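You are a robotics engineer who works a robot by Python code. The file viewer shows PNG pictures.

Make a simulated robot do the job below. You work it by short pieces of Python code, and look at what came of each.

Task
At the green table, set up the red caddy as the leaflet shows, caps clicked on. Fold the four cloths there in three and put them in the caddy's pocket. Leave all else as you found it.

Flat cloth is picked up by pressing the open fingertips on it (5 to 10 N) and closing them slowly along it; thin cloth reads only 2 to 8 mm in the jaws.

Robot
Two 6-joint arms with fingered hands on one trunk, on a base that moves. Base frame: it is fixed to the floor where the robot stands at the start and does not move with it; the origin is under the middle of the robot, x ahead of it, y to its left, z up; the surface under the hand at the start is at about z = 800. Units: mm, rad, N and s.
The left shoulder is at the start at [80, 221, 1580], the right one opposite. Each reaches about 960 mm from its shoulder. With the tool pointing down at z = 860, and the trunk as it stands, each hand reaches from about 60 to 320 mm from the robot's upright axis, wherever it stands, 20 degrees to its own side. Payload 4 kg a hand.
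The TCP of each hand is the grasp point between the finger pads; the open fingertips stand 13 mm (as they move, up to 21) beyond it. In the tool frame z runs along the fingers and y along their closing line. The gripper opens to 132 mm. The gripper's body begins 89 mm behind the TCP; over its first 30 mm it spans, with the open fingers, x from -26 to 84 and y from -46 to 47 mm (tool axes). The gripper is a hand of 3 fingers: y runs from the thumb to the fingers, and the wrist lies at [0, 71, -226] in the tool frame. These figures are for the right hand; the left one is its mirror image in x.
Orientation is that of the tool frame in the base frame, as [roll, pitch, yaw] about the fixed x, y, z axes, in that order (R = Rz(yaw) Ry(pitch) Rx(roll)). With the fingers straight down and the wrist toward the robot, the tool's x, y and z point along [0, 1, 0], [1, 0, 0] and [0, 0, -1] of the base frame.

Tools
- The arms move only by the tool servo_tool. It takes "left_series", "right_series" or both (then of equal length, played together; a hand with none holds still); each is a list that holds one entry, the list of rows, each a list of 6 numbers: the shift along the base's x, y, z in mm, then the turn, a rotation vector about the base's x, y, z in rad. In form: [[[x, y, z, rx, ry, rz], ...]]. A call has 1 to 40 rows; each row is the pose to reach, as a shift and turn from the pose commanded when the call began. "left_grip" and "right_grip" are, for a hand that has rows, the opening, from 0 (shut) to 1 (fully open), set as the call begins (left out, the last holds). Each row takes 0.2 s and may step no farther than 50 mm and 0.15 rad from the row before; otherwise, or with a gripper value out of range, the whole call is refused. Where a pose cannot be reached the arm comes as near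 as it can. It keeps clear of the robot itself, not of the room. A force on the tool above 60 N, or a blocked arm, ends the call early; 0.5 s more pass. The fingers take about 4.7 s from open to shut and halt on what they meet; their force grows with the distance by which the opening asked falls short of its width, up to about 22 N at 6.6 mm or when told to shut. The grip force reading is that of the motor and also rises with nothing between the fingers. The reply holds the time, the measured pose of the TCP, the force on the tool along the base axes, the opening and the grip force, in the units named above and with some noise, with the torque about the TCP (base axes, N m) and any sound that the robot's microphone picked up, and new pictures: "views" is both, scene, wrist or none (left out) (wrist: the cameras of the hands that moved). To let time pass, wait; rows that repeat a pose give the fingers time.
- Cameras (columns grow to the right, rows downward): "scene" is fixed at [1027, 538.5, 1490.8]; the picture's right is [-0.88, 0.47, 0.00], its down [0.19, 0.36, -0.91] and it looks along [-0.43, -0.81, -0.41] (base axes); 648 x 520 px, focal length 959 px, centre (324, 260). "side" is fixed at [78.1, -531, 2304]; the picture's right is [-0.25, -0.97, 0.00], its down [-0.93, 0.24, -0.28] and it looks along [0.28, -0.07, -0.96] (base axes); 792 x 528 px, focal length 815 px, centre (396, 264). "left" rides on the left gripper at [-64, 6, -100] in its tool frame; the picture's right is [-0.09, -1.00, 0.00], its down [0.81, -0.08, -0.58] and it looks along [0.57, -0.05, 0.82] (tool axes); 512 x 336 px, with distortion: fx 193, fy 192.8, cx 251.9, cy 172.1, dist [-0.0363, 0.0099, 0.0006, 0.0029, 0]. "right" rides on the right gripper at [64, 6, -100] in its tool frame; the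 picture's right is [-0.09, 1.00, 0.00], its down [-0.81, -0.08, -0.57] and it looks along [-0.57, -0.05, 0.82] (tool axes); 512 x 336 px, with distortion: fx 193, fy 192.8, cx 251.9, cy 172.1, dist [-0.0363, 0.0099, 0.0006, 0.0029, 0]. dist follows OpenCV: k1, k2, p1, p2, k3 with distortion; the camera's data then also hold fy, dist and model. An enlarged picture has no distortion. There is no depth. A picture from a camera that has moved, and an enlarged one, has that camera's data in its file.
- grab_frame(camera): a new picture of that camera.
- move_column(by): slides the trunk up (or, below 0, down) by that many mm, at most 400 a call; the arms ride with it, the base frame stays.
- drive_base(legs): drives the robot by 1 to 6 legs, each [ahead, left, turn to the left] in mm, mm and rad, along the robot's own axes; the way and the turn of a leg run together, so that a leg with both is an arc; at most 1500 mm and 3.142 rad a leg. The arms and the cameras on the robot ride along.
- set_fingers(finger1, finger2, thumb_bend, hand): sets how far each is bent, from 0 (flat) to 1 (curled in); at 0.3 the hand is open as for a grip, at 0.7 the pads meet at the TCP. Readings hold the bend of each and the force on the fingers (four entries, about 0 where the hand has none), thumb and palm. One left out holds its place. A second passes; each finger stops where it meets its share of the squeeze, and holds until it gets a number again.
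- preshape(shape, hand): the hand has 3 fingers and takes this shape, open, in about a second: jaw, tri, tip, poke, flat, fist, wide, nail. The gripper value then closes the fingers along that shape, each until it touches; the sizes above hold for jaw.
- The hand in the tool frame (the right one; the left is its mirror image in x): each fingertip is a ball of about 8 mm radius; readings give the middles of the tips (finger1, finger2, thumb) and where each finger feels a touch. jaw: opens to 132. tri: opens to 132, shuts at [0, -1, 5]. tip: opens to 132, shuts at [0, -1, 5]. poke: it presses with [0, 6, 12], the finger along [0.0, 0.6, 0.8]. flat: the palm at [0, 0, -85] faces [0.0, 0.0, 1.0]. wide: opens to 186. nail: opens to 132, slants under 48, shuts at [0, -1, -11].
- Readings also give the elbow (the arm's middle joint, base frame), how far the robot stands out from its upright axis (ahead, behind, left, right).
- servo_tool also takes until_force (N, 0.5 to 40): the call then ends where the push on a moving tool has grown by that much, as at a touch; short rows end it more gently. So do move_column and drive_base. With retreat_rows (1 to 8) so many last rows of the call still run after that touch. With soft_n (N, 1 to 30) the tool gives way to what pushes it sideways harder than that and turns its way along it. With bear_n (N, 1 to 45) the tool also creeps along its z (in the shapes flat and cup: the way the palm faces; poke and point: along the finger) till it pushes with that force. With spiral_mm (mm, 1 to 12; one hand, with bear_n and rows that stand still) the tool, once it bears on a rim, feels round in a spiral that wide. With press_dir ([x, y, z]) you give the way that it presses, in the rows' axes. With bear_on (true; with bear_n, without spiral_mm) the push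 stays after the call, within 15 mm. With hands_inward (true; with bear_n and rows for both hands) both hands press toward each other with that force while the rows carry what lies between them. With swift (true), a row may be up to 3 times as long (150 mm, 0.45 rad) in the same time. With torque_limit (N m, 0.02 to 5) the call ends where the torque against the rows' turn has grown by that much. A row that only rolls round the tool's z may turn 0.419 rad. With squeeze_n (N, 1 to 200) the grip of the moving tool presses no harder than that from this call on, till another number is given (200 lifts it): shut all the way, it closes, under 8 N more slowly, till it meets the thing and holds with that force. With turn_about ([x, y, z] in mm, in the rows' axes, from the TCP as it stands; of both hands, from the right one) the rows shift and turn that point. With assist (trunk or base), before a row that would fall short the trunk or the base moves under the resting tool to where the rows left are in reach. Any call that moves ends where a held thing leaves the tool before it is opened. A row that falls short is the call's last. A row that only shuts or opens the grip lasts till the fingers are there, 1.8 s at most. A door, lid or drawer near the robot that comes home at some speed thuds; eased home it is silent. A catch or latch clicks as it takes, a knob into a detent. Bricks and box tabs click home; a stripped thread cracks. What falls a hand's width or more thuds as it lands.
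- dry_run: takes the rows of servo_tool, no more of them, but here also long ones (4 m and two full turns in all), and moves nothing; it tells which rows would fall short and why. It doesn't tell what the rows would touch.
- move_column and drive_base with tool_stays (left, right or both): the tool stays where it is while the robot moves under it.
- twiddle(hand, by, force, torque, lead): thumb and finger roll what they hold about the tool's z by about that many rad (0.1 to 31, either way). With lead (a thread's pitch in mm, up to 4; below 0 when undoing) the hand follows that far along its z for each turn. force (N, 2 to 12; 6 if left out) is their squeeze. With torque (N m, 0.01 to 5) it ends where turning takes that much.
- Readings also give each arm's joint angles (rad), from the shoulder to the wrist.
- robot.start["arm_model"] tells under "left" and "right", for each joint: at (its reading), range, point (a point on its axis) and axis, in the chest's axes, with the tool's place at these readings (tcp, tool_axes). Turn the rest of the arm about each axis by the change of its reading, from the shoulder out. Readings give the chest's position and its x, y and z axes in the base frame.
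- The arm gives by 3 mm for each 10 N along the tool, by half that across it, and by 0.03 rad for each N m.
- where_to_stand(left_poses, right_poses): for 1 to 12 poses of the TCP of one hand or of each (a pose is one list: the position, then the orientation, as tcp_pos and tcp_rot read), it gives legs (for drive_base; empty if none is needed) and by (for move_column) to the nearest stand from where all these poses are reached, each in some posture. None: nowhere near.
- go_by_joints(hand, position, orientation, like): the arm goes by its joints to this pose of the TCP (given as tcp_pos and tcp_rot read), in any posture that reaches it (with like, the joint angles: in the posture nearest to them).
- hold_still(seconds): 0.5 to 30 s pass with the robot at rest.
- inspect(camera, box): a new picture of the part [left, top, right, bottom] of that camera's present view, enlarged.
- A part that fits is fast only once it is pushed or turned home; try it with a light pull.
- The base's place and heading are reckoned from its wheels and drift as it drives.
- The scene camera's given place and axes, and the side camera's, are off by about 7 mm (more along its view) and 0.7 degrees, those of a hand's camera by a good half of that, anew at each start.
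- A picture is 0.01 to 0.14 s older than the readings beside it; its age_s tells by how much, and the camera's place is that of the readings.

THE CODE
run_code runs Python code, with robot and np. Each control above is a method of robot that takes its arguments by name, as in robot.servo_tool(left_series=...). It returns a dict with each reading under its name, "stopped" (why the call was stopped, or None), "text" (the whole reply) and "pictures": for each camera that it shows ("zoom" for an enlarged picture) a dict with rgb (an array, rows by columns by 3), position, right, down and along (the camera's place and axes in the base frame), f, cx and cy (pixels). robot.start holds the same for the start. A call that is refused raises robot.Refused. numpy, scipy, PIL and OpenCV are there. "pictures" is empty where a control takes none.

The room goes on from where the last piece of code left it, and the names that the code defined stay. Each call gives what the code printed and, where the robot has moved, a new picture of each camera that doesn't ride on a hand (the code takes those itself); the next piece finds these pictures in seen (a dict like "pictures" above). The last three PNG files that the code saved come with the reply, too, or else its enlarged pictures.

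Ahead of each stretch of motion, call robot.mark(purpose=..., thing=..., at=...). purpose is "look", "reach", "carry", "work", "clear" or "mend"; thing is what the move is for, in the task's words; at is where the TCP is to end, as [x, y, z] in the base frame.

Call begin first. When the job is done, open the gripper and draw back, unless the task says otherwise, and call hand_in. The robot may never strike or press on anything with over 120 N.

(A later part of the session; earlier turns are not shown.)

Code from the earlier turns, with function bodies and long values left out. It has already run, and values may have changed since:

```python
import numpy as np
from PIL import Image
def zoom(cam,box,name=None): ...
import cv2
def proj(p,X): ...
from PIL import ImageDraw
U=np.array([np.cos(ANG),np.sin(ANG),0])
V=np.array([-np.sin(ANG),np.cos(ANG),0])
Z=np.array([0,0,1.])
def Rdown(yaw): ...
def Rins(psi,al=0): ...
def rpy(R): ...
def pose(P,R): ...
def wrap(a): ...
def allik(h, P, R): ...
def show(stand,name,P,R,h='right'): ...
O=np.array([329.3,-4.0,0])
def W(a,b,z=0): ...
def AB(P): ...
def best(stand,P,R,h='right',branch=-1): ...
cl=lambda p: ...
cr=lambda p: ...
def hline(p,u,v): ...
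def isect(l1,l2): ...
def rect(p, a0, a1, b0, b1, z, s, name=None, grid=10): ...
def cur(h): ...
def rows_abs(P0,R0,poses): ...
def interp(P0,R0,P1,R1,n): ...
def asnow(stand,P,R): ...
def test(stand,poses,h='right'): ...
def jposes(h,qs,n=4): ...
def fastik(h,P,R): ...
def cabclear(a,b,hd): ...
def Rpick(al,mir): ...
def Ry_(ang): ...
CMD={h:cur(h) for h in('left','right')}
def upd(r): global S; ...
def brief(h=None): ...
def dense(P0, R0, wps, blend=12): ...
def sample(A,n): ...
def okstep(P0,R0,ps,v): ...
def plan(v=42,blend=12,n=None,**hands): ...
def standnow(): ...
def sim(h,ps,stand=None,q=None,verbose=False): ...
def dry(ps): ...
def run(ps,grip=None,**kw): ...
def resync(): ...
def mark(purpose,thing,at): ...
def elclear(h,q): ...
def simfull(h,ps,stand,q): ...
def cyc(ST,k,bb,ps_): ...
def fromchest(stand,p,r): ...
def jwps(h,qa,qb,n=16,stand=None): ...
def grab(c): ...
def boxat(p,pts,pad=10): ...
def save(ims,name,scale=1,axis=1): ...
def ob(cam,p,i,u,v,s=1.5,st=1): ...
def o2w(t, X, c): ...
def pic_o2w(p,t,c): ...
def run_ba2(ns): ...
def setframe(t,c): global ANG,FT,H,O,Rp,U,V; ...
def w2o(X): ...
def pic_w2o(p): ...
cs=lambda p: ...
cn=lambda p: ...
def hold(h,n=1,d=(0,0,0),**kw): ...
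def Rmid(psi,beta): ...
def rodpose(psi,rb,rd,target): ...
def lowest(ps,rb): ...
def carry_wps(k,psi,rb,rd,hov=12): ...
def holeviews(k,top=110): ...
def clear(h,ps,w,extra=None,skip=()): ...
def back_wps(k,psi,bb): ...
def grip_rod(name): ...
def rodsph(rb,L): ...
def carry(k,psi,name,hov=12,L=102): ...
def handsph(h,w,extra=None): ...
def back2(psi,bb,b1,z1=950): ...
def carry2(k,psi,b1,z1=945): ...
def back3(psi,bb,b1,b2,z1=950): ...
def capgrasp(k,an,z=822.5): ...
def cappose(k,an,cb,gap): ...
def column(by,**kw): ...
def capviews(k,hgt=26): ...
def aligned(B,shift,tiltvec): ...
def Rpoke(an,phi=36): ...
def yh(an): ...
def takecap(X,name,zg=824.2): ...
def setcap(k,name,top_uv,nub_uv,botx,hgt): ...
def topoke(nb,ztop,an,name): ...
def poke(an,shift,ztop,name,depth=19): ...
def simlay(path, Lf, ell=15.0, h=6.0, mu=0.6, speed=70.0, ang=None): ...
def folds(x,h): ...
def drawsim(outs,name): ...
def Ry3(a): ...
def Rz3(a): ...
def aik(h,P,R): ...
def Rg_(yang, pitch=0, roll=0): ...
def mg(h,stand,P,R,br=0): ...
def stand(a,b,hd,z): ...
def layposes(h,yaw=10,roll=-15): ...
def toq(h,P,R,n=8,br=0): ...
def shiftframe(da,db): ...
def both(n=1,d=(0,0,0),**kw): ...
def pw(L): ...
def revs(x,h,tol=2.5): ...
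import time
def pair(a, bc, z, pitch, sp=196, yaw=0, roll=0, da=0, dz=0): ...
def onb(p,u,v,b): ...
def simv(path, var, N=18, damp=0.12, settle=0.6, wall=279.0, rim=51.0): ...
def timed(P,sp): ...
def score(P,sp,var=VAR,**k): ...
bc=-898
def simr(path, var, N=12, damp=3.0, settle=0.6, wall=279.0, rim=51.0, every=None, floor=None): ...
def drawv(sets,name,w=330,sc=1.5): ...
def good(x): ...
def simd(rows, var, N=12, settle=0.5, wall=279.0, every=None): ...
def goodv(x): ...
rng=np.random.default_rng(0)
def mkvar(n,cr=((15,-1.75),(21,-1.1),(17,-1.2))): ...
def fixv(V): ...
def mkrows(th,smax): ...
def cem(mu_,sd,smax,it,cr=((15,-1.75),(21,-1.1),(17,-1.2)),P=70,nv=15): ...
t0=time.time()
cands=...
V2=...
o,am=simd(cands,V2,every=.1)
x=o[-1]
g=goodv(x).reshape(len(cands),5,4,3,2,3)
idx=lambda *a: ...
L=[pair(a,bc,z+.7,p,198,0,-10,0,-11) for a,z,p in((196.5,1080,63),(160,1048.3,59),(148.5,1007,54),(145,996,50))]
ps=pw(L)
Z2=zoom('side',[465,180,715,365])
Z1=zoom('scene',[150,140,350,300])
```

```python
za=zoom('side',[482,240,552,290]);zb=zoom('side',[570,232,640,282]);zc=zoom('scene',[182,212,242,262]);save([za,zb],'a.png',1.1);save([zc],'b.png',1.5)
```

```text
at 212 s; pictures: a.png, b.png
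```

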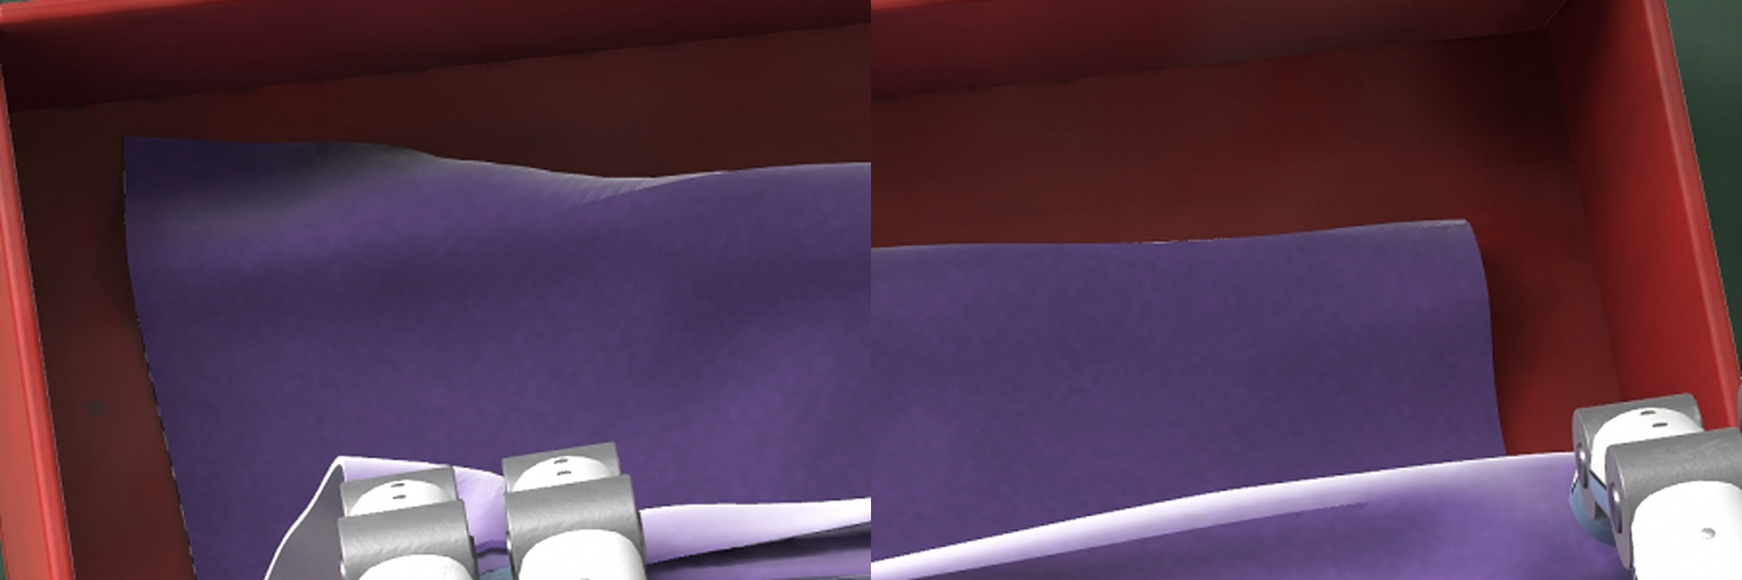

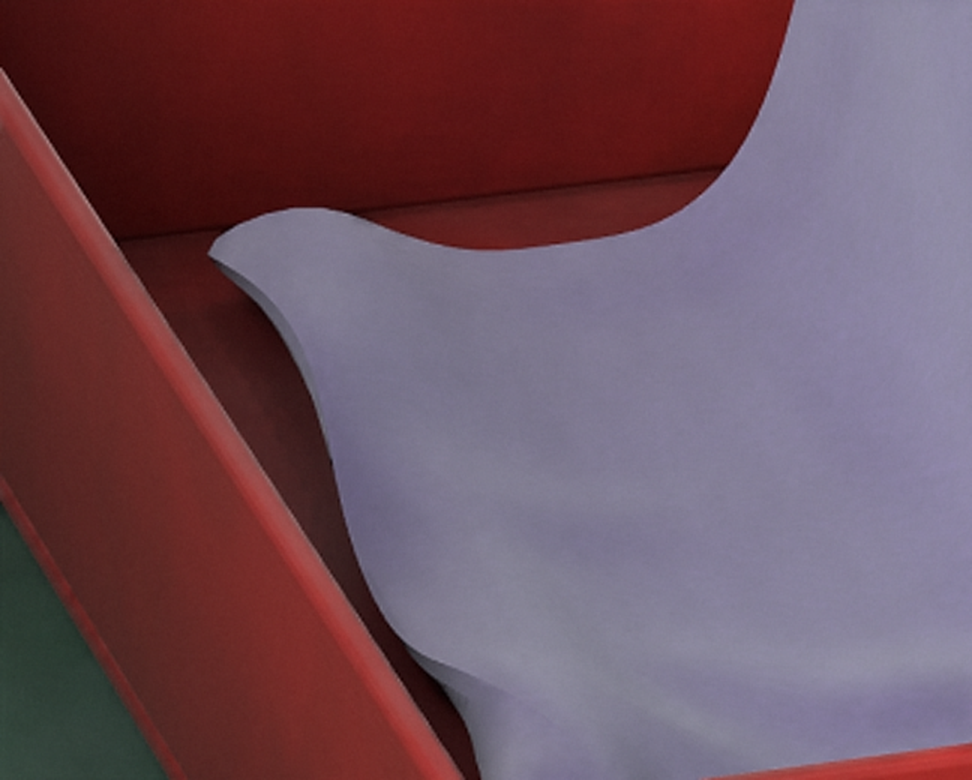

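```python
used=[[266,290],[219,276],[181,243],[168,200],[163,188]]
big=[(280+rng.uniform(-6,6),e,rng.uniform(.15,.7),c,rng.uniform(.4,2.5),rng.uniform(.04,.16)) for e,c in [(15,-1.75),(21,-1.1),(17,-1.45),(19,-1.25),(24,-.95),(13,-2.3)]*150]
o,am=simd([used],big);x=o[-1][0];g=goodv(x);B_=np.array(big);print(g.mean())
apex=x[:,:,0].max(1)
hard=B_[(~g)&(apex>236)&(apex<262)&(am[0]>140)];print(len(hard),hard.mean(0).round(2),hard.std(0).round(2));ok=B_[g&(x[:,-1,0]>260)];print(len(ok),ok.mean(0).round(2))
def cem2(mu_,sd,smax,it,pool,P=80,nv=24):
    for _ in range(it):
        th=mu_+sd*rng.standard_normal((P,len(mu_)));th[0]=mu_;r=mkrows(th,smax);o,am=simd(r,pool[rng.choice(len(pool),nv)]);x=o[-1];g=goodv(x)
        sc=(g*(1-np.clip((240-x[...,-1,0])/60,0,1))*(1-np.clip((115-am)/40,0,1))).mean(1)-np.abs(r[:,-1,1]-190)/300
        e=np.argsort(-sc)[:10];mu_=th[e].mean(0);sd=.7*th[e].std(0)+.3*sd
    r=mkrows(mu_[None],smax);o,am=simd(r,hard);o2,am2=simd(r,B_[:300]);print(smax,r[0].round().astype(int).tolist(),goodv(o[-1]).mean().round(2),goodv(o2[-1]).mean().round(2),np.percentile(o[-1][0,:,-1,0],[10,50,90]).round(),np.percentile(am,[10,50]).round())
    return r[0]
pool=np.vstack([hard,hard,ok[:len(hard)]])
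for smax in(49,90,140): cem2(np.array([295,-smax*.8,-5,-30,-35,0,-40,0,-25.]),np.array([10,20,15,20,20,20,15,15,15.]),smax,9,pool)
```

```text
0.8466666666666667
58 [281.09  21.28   0.28  -1.15   1.54   0.11] [3.25 3.09 0.08 0.3  0.55 0.03]
209 [282.17  18.35   0.39  -1.39   1.59   0.11]
49 [[264, 290], [215, 287], [193, 244], [221, 204], [223, 190]] 0.6 0.81 [196. 258. 278.] [163. 179.]
90 [[264, 296], [181, 278], [184, 216], [225, 182], [235, 182]] 0.88 0.97 [232. 247. 278.] [146. 161.]
140 [[264, 300], [181, 285], [196, 217], [236, 182], [246, 182]] 0.97 0.97 [235. 250. 278.] [152. 165.]
at 212 s; pictures: none, as the robot has not moved
```

```python
cands=[[[266,298],[181,283],[178,225],[178,192]],[[266,298],[175,280],[175,220],[180,190]],[[266,294],[185,272],[178,215],[175,190]],[[266,298],[178,283],[192,217],[200,188]],[[266,300],[165,280],[190,215],[195,188]],[[266,296],[170,270],[190,210],[195,188]]]
o,am=simd(cands,hard);o2,am2=simd(cands,B_[:300])
for i,c in enumerate(cands): print(c,goodv(o[-1][i]).mean().round(2),goodv(o2[-1][i]).mean().round(2),np.percentile(o[-1][i,:,-1,0],[10,50,90]).round(),np.percentile(am[i],[10,50]).round())
L=[pair(152,bc,1058,56,198,0,-10,0,-11)]
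ps=plan(v=16,**pw(L))
mark('mend','purple cloth',L[-1]['right'][0])
run(ps);brief()
Z2=zoom('side',[465,180,715,365]);Z1=zoom('scene',[150,140,350,300]);save([Z2,Z1],'a.png',1.2)
```

```text
[[266, 298], [181, 283], [178, 225], [178, 192]] 0.86 0.97 [203. 230. 246.] [128. 143.]
[[266, 298], [175, 280], [175, 220], [180, 190]] 0.93 0.98 [203. 233. 245.] [124. 141.]
[[266, 294], [185, 272], [178, 215], [175, 190]] 0.74 0.94 [220. 243. 272.] [136. 154.]
[[266, 298], [178, 283], [192, 217], [200, 188]] 0.9 0.98 [213. 240. 254.] [138. 152.]
[[266, 300], [165, 280], [190, 215], [195, 188]] 0.98 0.99 [203. 230. 244.] [126. 141.]
[[266, 296], [170, 270], [190, 210], [195, 188]] 0.86 0.98 [210. 240. 263.] [134. 152.]
t=213.8 stop=None
left: ab=[ 152.68 -799.33 1046.1 ] F=[0.4, -1.4, -1.0] M=[-0.14, -0.07, -0.07] w=0.0 gf=22.1 ff=[0.0, 0.0, 0.1, 0.0, 0.1, 0.0] tips=[[-11.7, 3.4, 4.6], [12.1, 2.9, 4.7], [-0.7, -8.3, 3.5]] q=[-1.093, 0.415, 0.0, 1.491, -0.269, -1.698, 1.459]
right: ab=[ 151.61 -997.35 1058.1 ] F=[-0.2, 0.2, -1.0] M=[0.11, -0.17, 0.24] w=0.0 gf=22.3 ff=[0.1, 0.0, 0.0, 0.0, 0.0, 0.0] tips=[[12.5, 4.1, 5.3], [-11.3, 3.5, 4.9], [-0.1, -10.2, 3.8]] q=[0.571, 0.058, 0.0, 2.023, 0.134, -1.77, -0.951]
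at 214 s; pictures: scene, side, a.png
```

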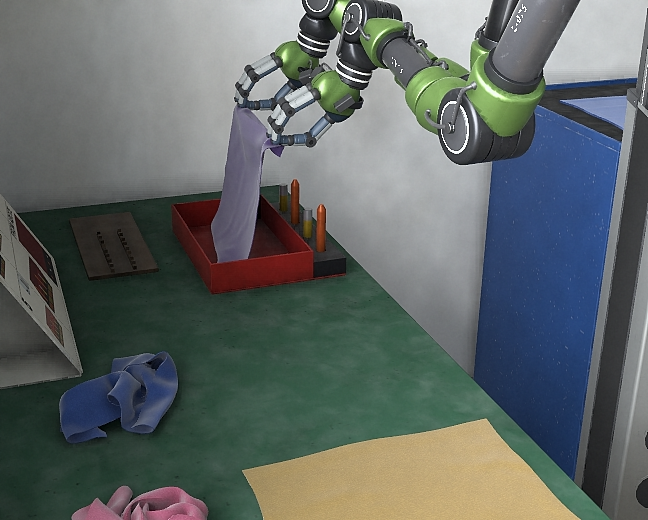

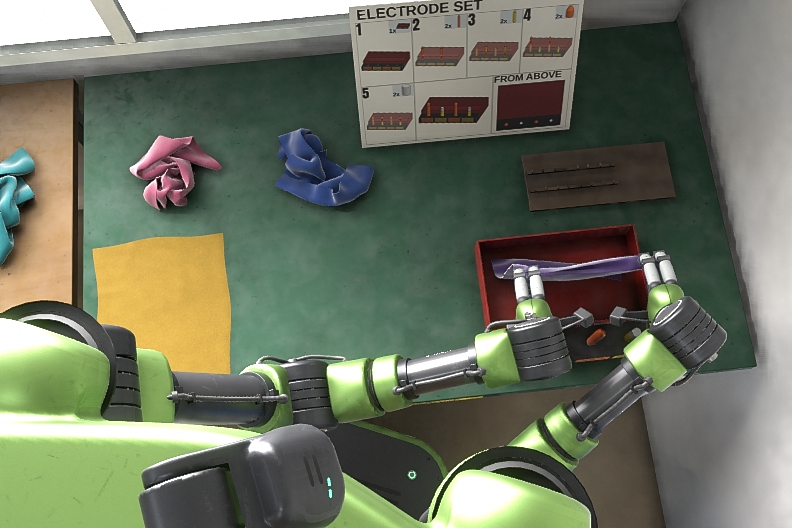

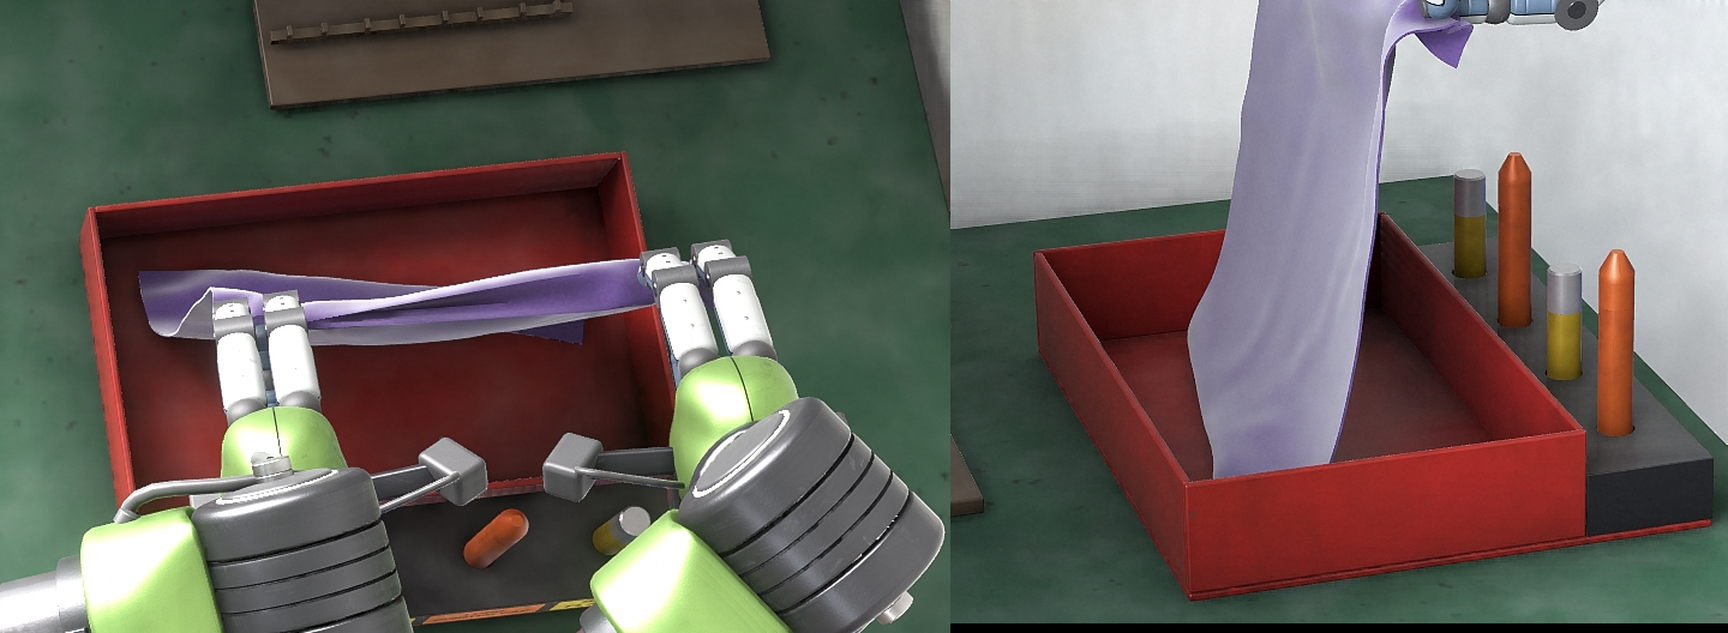

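```python
L=[pair(175,bc,1094,60,198,0,-10,0,-11),pair(242,bc,1103,65,198,0,-10,0,-11)]
ps=plan(v=15,**pw(L));print(len(ps['left']),{h:sim(h,ps[h])['worst'][:2] for h in ps})
mark('mend','purple cloth',L[-1]['right'][0])
run(ps);brief();time.sleep(1.5)
Z2=zoom('side',[465,180,715,365]);Z1=zoom('scene',[150,140,350,300]);save([Z2,Z1],'a.png',1.2)
rect(cs(Z2),200,300,-1070,-740,825,3,'b.png',grid=10)
```

```text
9 {'left': (np.float64(0.27), 3), 'right': (np.float64(0.22), 2)}
t=216.2 stop=None
left: ab=[ 242.53 -799.38 1091.7 ] F=[-0.4, -0.4, -1.0] M=[-0.22, -0.18, -0.15] w=0.0 gf=21.9 ff=[0.0, 0.0, 0.0, 0.0, 0.1, 0.1] tips=[[-11.7, 3.4, 4.6], [12.1, 2.9, 4.7], [-0.7, -8.3, 3.5]] q=[-0.976, 0.464, 0.0, 1.477, -0.4, -1.665, 1.33]
right: ab=[ 242.13 -997.21 1102.3 ] F=[-0.3, 0.0, -0.7] M=[0.08, -0.16, 0.27] w=0.0 gf=22.2 ff=[0.1, 0.0, 0.0, 0.0, 0.0, 0.0] tips=[[12.5, 4.1, 5.3], [-11.3, 3.5, 4.9], [-0.1, -10.2, 3.8]] q=[0.452, 0.182, 0.0, 1.927, 0.216, -1.681, -0.824]
at 217 s; pictures: scene, side, a.png, b.png
```

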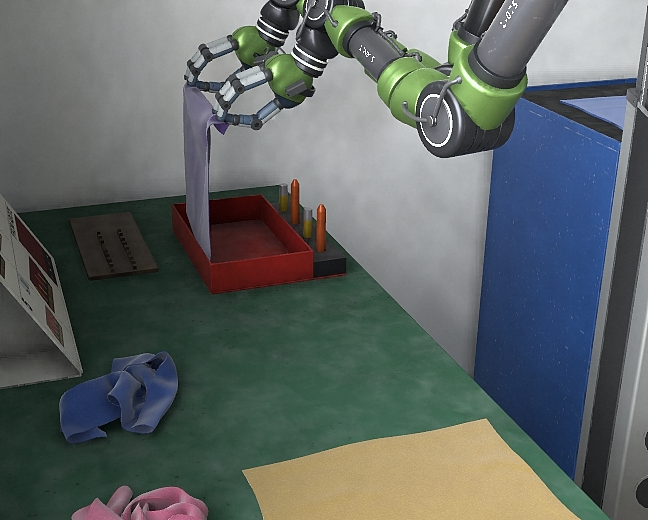

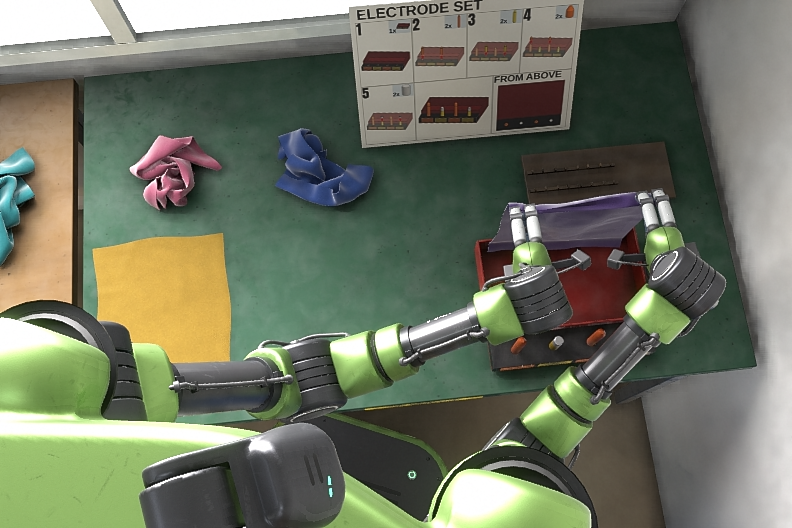

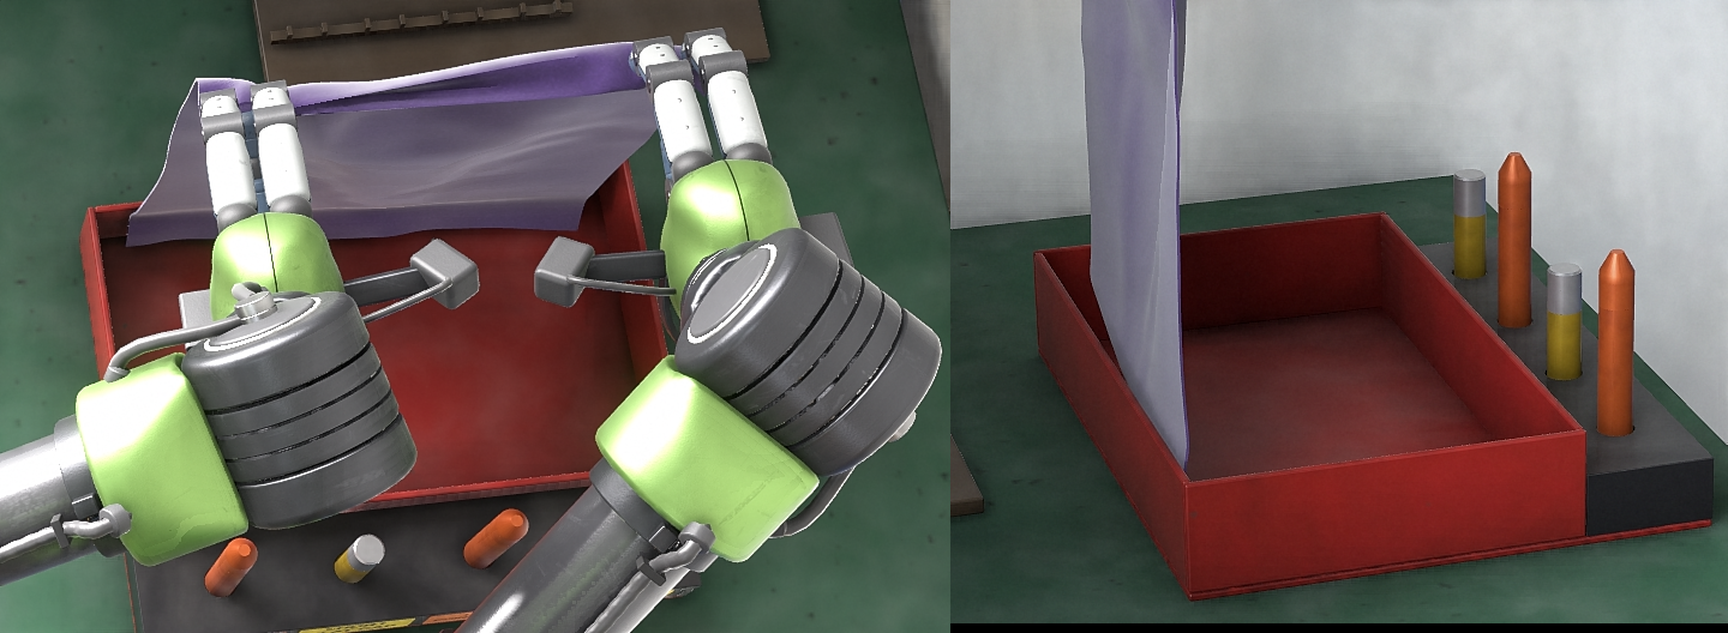

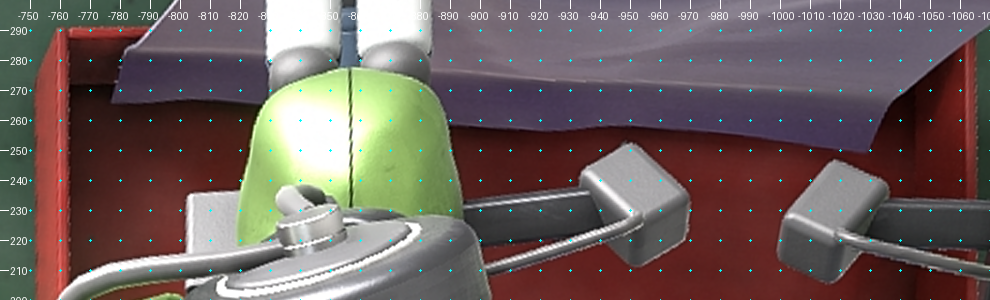

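```python
L=[pair(a,bc,z+.7,p,198,0,-10,0,-11) for a,z,p in((154,1087.6,62),(169,1023.3,56),(176,996,50))]
ps=pw(L);print({h:sim(h,ps[h])['worst'][:2] for h in ps},{h:clear(h,ps[h],0) for h in ps})
mark('work','purple cloth',L[-1]['right'][0])
run(ps,swift=True);brief();time.sleep(.5)
Z2=zoom('side',[465,180,715,365]);Z1=zoom('scene',[150,140,350,300]);save([Z2,Z1],'a.png',1.2)
rect(cs(Z2),90,300,-1070,-740,805,3,'b.png',grid=10)
pl=grab('left');pr=grab('right');save([pl,pr],'c.png',1.6)
```

```text
{'left': (np.float64(0.27), 0), 'right': (np.float64(0.25), 0)} {'left': {}, 'right': {}}
t=218.1 stop=None
left: ab=[ 176.54 -799.39  985.1 ] F=[0.0, -0.6, 0.0] M=[-0.15, -0.01, -0.09] w=0.0 gf=22.5 ff=[0.0, 0.0, 0.0, 0.0, 0.1, 0.0] tips=[[-11.7, 3.4, 4.6], [12.1, 2.9, 4.7], [-0.7, -8.3, 3.5]] q=[-1.012, 0.401, 0.0, 1.375, -0.152, -1.567, 1.421]
right: ab=[ 176.54 -997.16  996.2 ] F=[0.4, -0.1, -0.5] M=[0.16, -0.05, 0.2] w=0.0 gf=22.5 ff=[0.0, 0.0, 0.1, 0.0, 0.0, 0.0] tips=[[12.5, 4.1, 5.3], [-11.3, 3.5, 4.9], [-0.1, -10.2, 3.8]] q=[0.478, 0.079, 0.0, 1.852, 0.026, -1.679, -0.895]
at 220 s; pictures: scene, side, a.png, b.png, c.png
```

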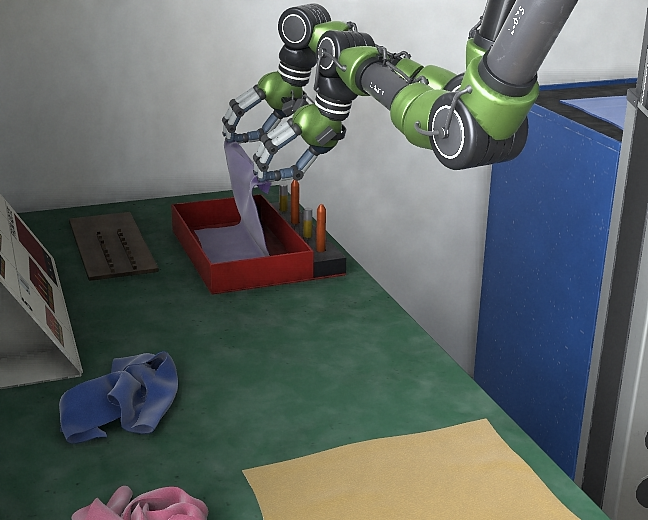

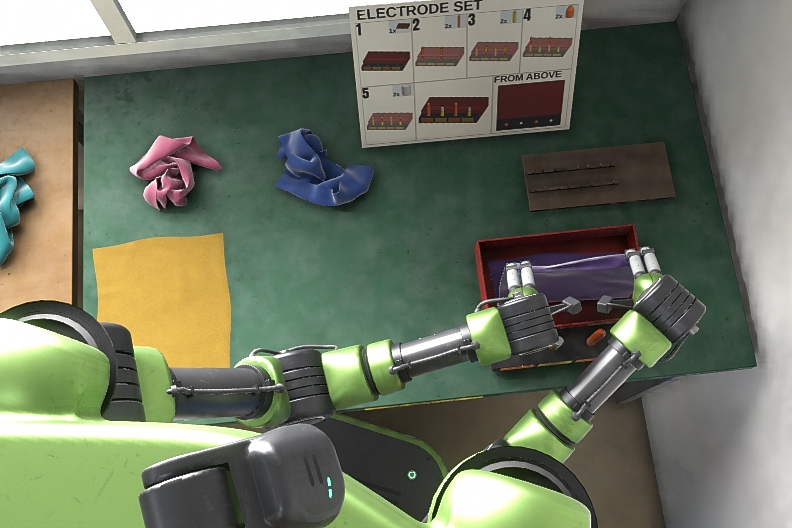

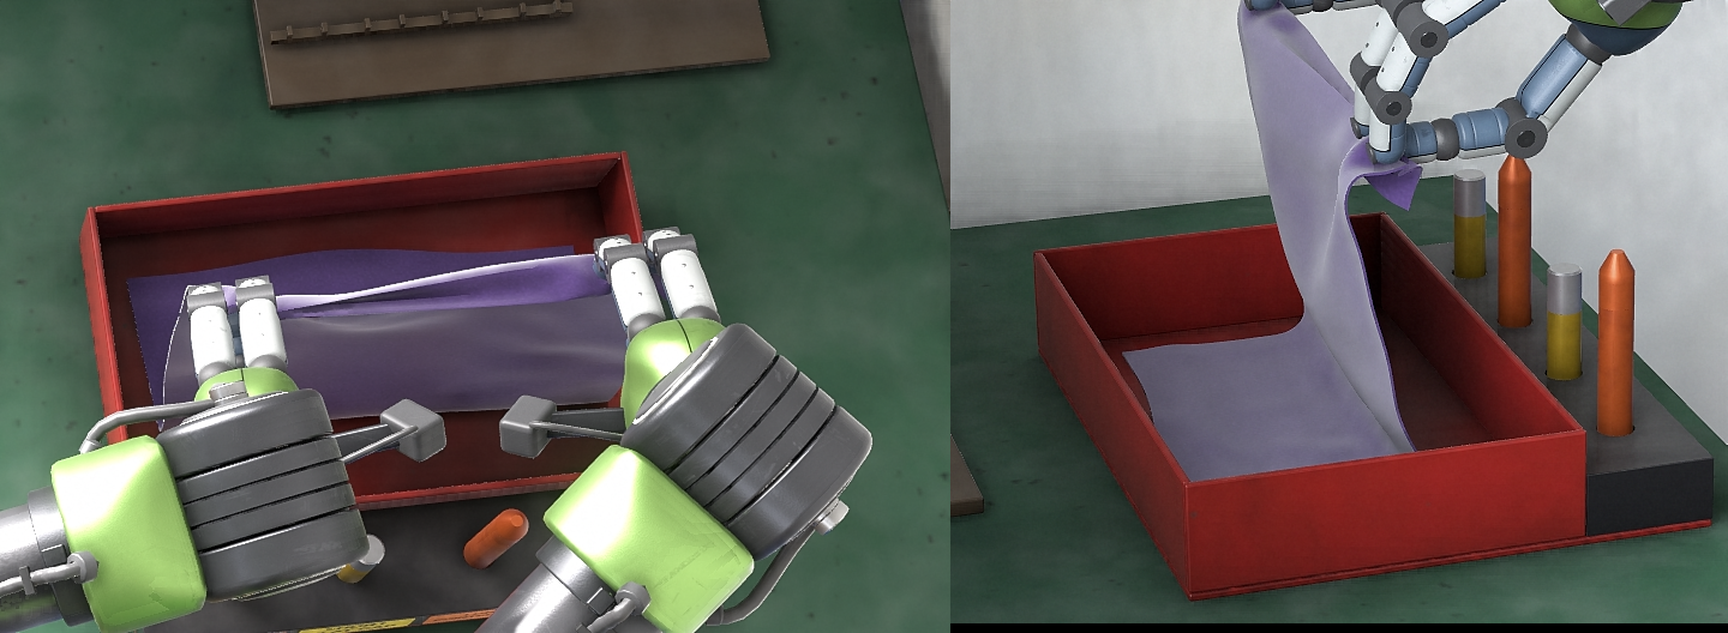

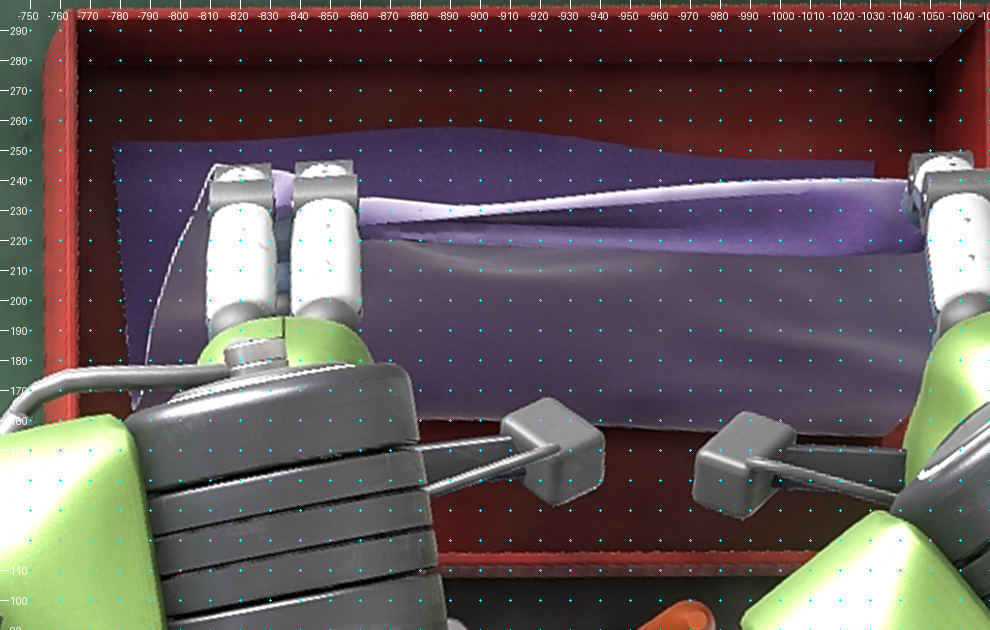

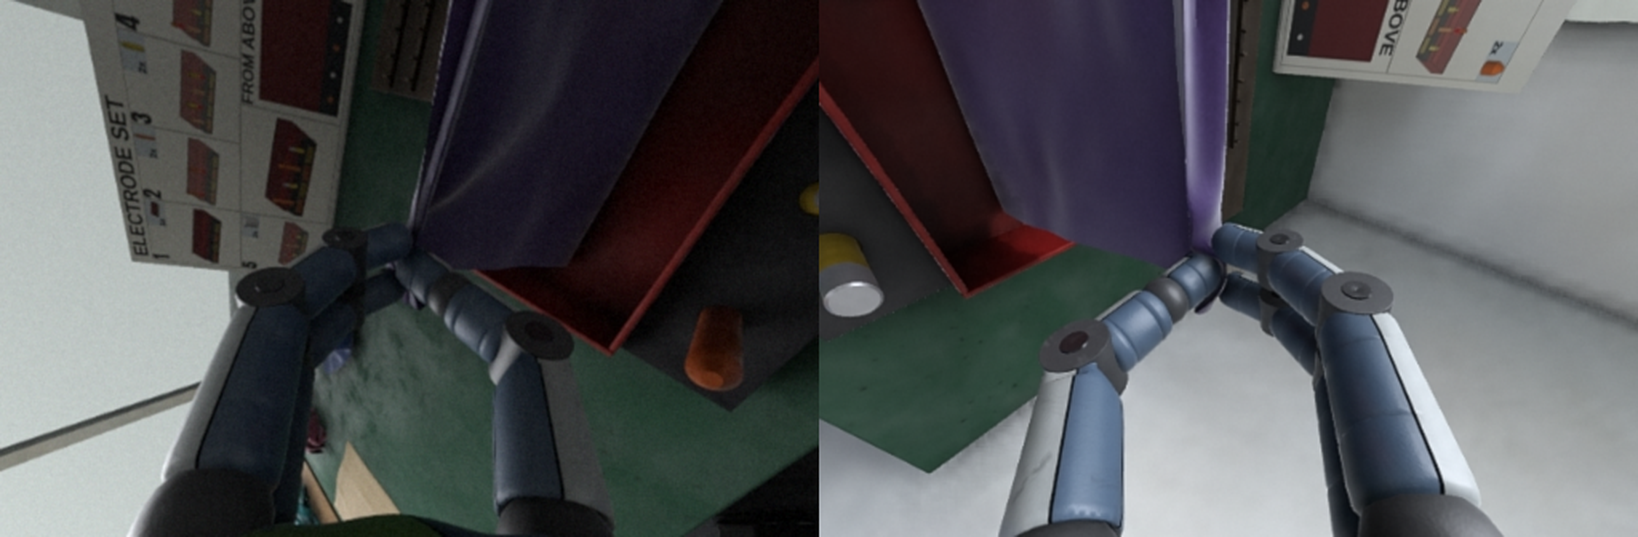

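```python
q=cn(Z1)
for u,v in[(1123,351),(1200,343),(1280,333),(1298,326),(1304,310),(1302,295),(1285,260),(1268,190),(1255,110),(1238,20)]:
    print(onb(q,(u-950)/1.2,v/1.2,-1033).round(),end=' ')
print()
def lin(P,step=16):
    P=np.array(P,float);s=np.r_[0,np.cumsum(np.linalg.norm(np.diff(P,axis=0),axis=1))];t=np.linspace(0,s[-1],int(np.ceil(s[-1]/step))+1)[1:]
    return np.c_[np.interp(t,s,P[:,0]),np.interp(t,s,P[:,1])].tolist()
pre=[[265,299],[176,283],[189,217],[194,188]]+[[194,188]]*5
VV=[(283,e,mu,0,1.5,.07) for e in(15,19) for mu in(.3,.55)]
sets=[]
for P in([(194,188),(190,165),(262,76),(250,50),(200,24)],[(194,188),(200,155),(262,74),(250,48),(200,24)]):
  for N in(12,17):
    o,am=simd([pre+lin(P)],VV,N=N,every=.4);print(P[1],N,[revs(x,283/N) for x in o[-1][0]])
    sets+=[[f[0,k] for f in o[4:]] for k in(0,1,3)][:3 if N==12 else 2]
drawv(sets,'a.png')
```

```text
[  245. -1033.   806.] [  206. -1033.   805.] [  165. -1033.   806.] [  156. -1033.   808.] [  153. -1033.   816.] [  154. -1033.   824.] [  162. -1033.   844.] [  170. -1033.   882.] [  175. -1033.   923.] [  182. -1033.   969.] 
(190, 165) 12 [[(222, 0), (127, 94), (245, 212)], [(230, 0), (135, 94), (253, 212)], [(224, 0), (130, 94), (247, 236)], [(232, 0), (139, 94), (257, 212)]]
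(190, 165) 17 [[(220, 0), (136, 83), (250, 200)], [(228, 0), (145, 83), (261, 200)], [(223, 0), (140, 83), (264, 216)], [(232, 0), (139, 100), (252, 216)]]
(200, 155) 12 [[(222, 0), (128, 94), (246, 212)], [(230, 0), (136, 94), (254, 212)], [(224, 0), (130, 94), (247, 236)], [(232, 0), (138, 94), (255, 212)]]
(200, 155) 17 [[(220, 0), (136, 83), (250, 200)], [(228, 0), (145, 83), (261, 200)], [(223, 0), (140, 83), (263, 216)], [(232, 0), (141, 100), (254, 216)]]
at 220 s; pictures: a.png
```

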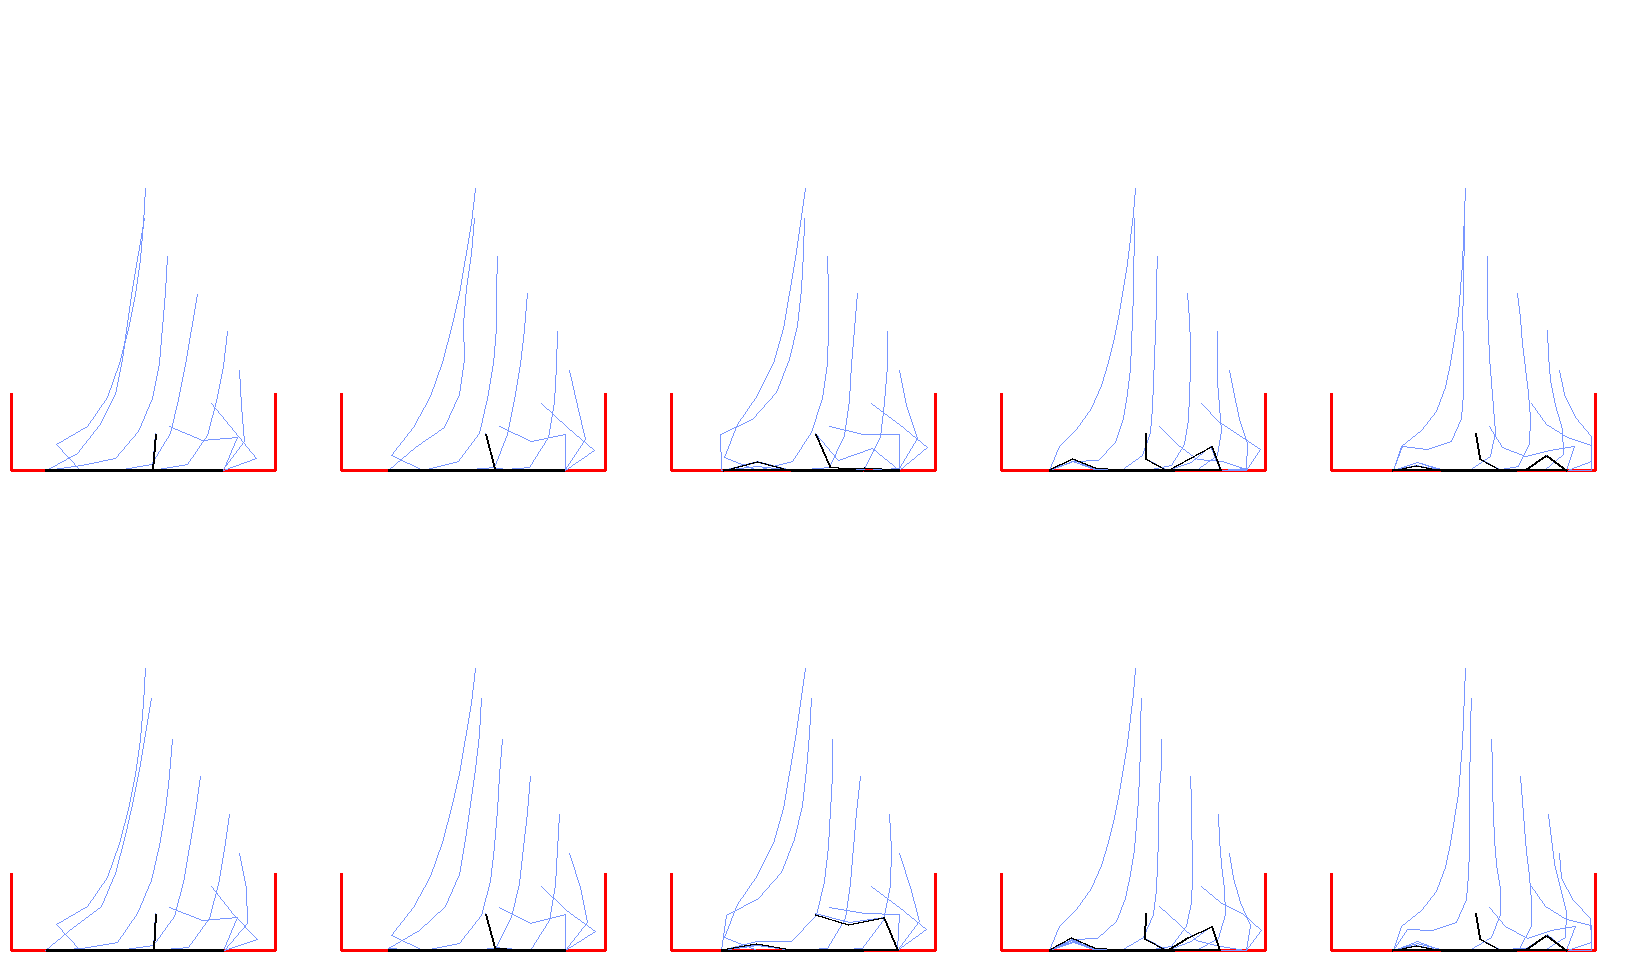

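```python
L=[pair(146,bc,984,47,198,0,-10,0,-11),pair(141,bc,968,42,198,0,-10,0,-11)]
ps=plan(v=14,blend=6,**pw(L));print(len(ps['left']),{h:sim(h,ps[h])['worst'][:2] for h in ps},{h:clear(h,ps[h],0) for h in ps})
mark('work','purple cloth',L[-1]['right'][0])
run(ps);brief()
Z2=zoom('side',[465,180,715,365]);Z1=zoom('scene',[150,140,350,300]);save([Z2,Z1],'a.png',1.2)
def profile(p,b,name,a0=95,a1=290,z0=795,z1=1000,s=4):
    aa=np.arange(a1,a0,-1/s);zz=np.arange(z1,z0,-1/s);A,Zz=np.meshgrid(aa,zz);X=O+A[...,None]*U+b*V+Zz[...,None]*Z
    uv=proj(p,X.reshape(-1,3)).T.reshape(*A.shape,2).astype(np.float32);I=Image.fromarray(cv2.remap(p['rgb'],uv[...,0]-.5,uv[...,1]-.5,cv2.INTER_CUBIC));d=ImageDraw.Draw(I)
    for a in range(int(a0/10+1)*10,a1,10):
        d.text(((a1-a)*s-8,2),str(a),fill='yellow')
        for z in range(int(z0/10+1)*10,z1,10): d.ellipse([(a1-a)*s-1,(z1-z)*s-1,(a1-a)*s+1,(z1-z)*s+1],fill='cyan')
    for z in range(int(z0/10+1)*10,z1,10): d.text((2,(z1-z)*s-5),str(z),fill='yellow')
    I.save(name)
profile(cn(Z1),-1033,'b.png')
```

```text
6 {'left': (np.float64(0.43), 0), 'right': (np.float64(0.28), 5)} {'left': {'r1': (26, 5.75, 32)}, 'right': {}}
t=221.2 stop=None
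left: ab=[ 141.23 -799.79  956.4 ] F=[0.1, -0.2, 0.2] M=[-0.17, 0.02, -0.08] w=0.0 gf=22.3 ff=[0.0, 0.0, 0.1, 0.0, 0.0, 0.0] tips=[[-11.7, 3.4, 4.6], [12.1, 2.9, 4.7], [-0.7, -8.3, 3.5]] q=[-1.021, 0.389, 0.0, 1.353, -0.016, -1.555, 1.433]
right: ab=[ 140.77 -997.21  968.1 ] F=[-0.3, -0.1, -0.1] M=[0.15, -0.1, 0.16] w=0.0 gf=22.1 ff=[0.0, 0.0, 0.0, 0.0, 0.0, 0.0] tips=[[12.5, 4.1, 5.3], [-11.3, 3.5, 4.9], [-0.1, -10.2, 3.8]] q=[0.485, 0.056, 0.0, 1.84, -0.086, -1.728, -0.913]
at 221 s; pictures: scene, side, a.png, b.png
```

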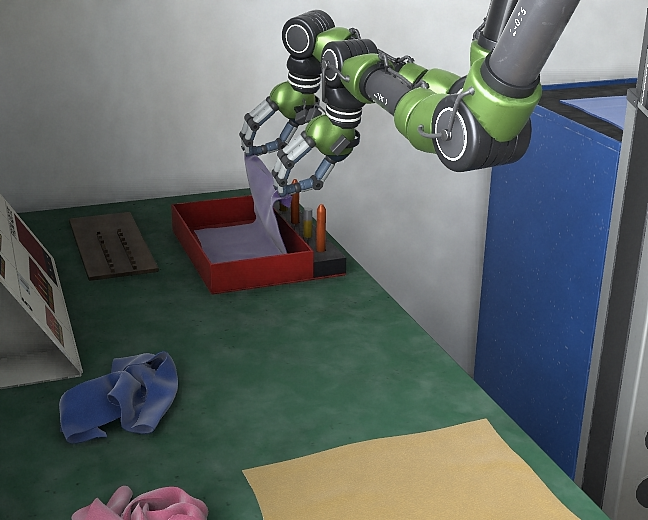

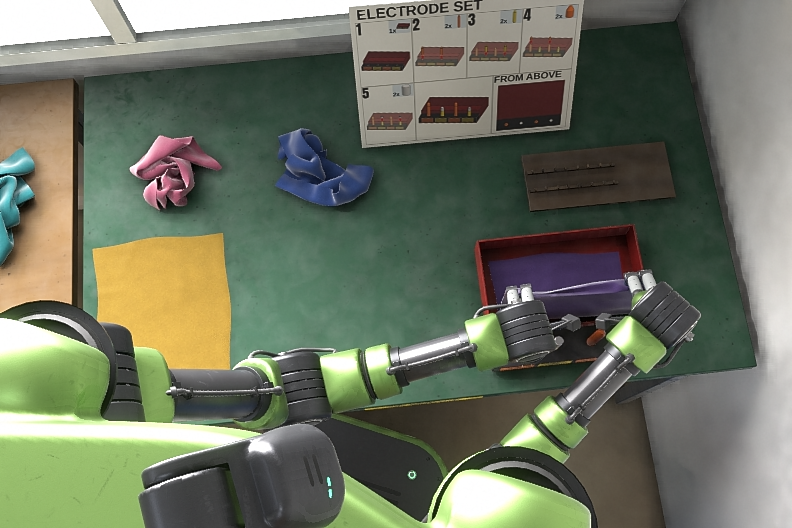

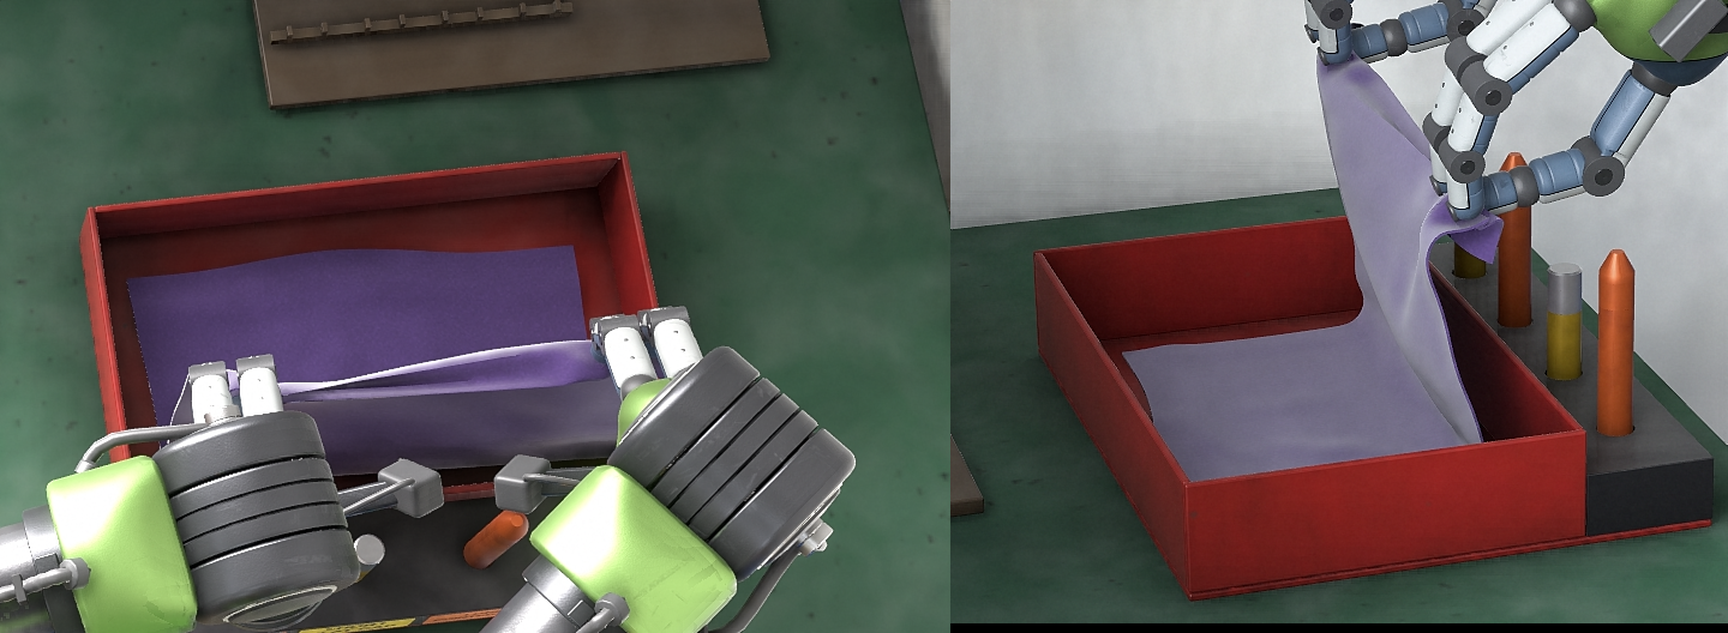

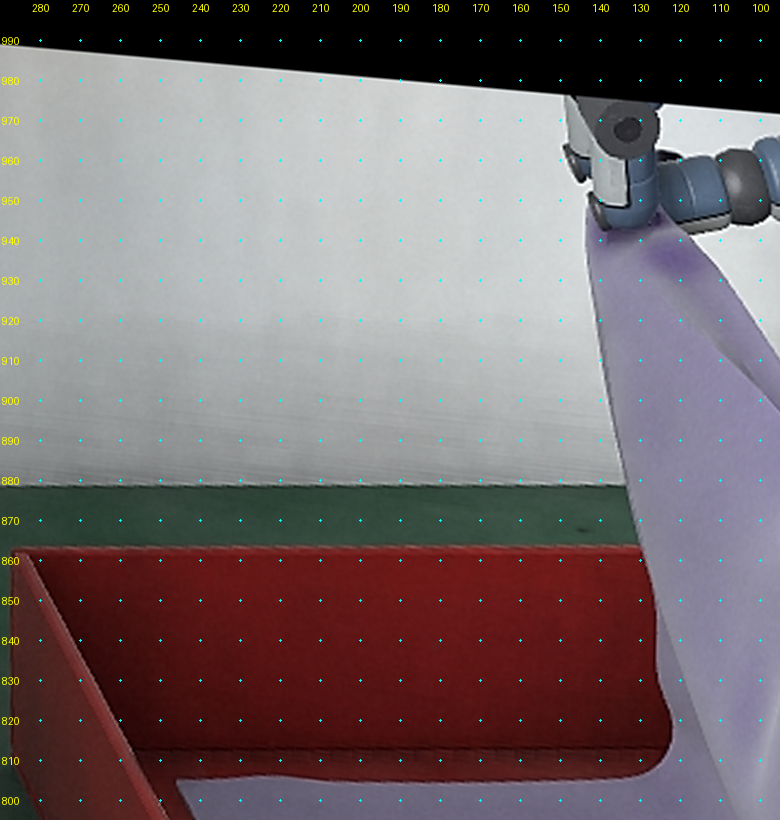

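```python
L=[pair(165,bc,955,39,198,0,-10,0,-11),pair(236,bc,884,24,198,0,-10,0,-11)]
ps=plan(v=16,blend=6,**pw(L));print(len(ps['left']),{h:sim(h,ps[h])['worst'][:2] for h in ps},{h:clear(h,ps[h],0) for h in ps},dry(ps).split('\n')[0])
mark('work','purple cloth',L[-1]['right'][0])
run(ps);brief()
Z2=zoom('side',[465,180,715,365]);Z1=zoom('scene',[150,140,350,300]);save([Z2,Z1],'a.png',1.2)
profile(cn(Z1),-1033,'b.png',z1=920)
pl=grab('left');pr=grab('right');save([pl,pr],'c.png',1.6)
```

```text
10 {'left': (np.float64(0.45), 0), 'right': (np.float64(0.27), 5)} {'left': {'wF': (26, 9.75, 27), 'wL': (23, 9.25, 28), 'r1': (23, 1.5, 32)}, 'right': {}} every row is in reach
t=223.9 stop=None
left: ab=[ 236.11 -799.71  871.6 ] F=[-0.1, -0.8, -0.8] M=[-0.18, -0.06, -0.01] w=0.0 gf=22.0 ff=[0.0, 0.1, 0.1, 0.0, 0.0, 0.1] tips=[[-11.7, 3.4, 4.6], [12.1, 2.9, 4.7], [0.1, -7.9, 2.9]] q=[-0.728, 0.555, 0.0, 0.902, 0.326, -1.419, 1.065]
right: ab=[ 235.82 -997.62  883.6 ] F=[-0.1, 0.5, 0.0] M=[0.15, -0.07, 0.06] w=0.0 gf=22.1 ff=[0.1, 0.1, 0.0, 0.0, 0.0, 0.0] tips=[[12.5, 4.1, 5.3], [-11.3, 3.5, 4.9], [-0.1, -10.2, 3.8]] q=[0.227, 0.368, 0.0, 1.234, -0.311, -1.717, -0.639]
at 224 s; pictures: scene, side, a.png, b.png, c.png
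```

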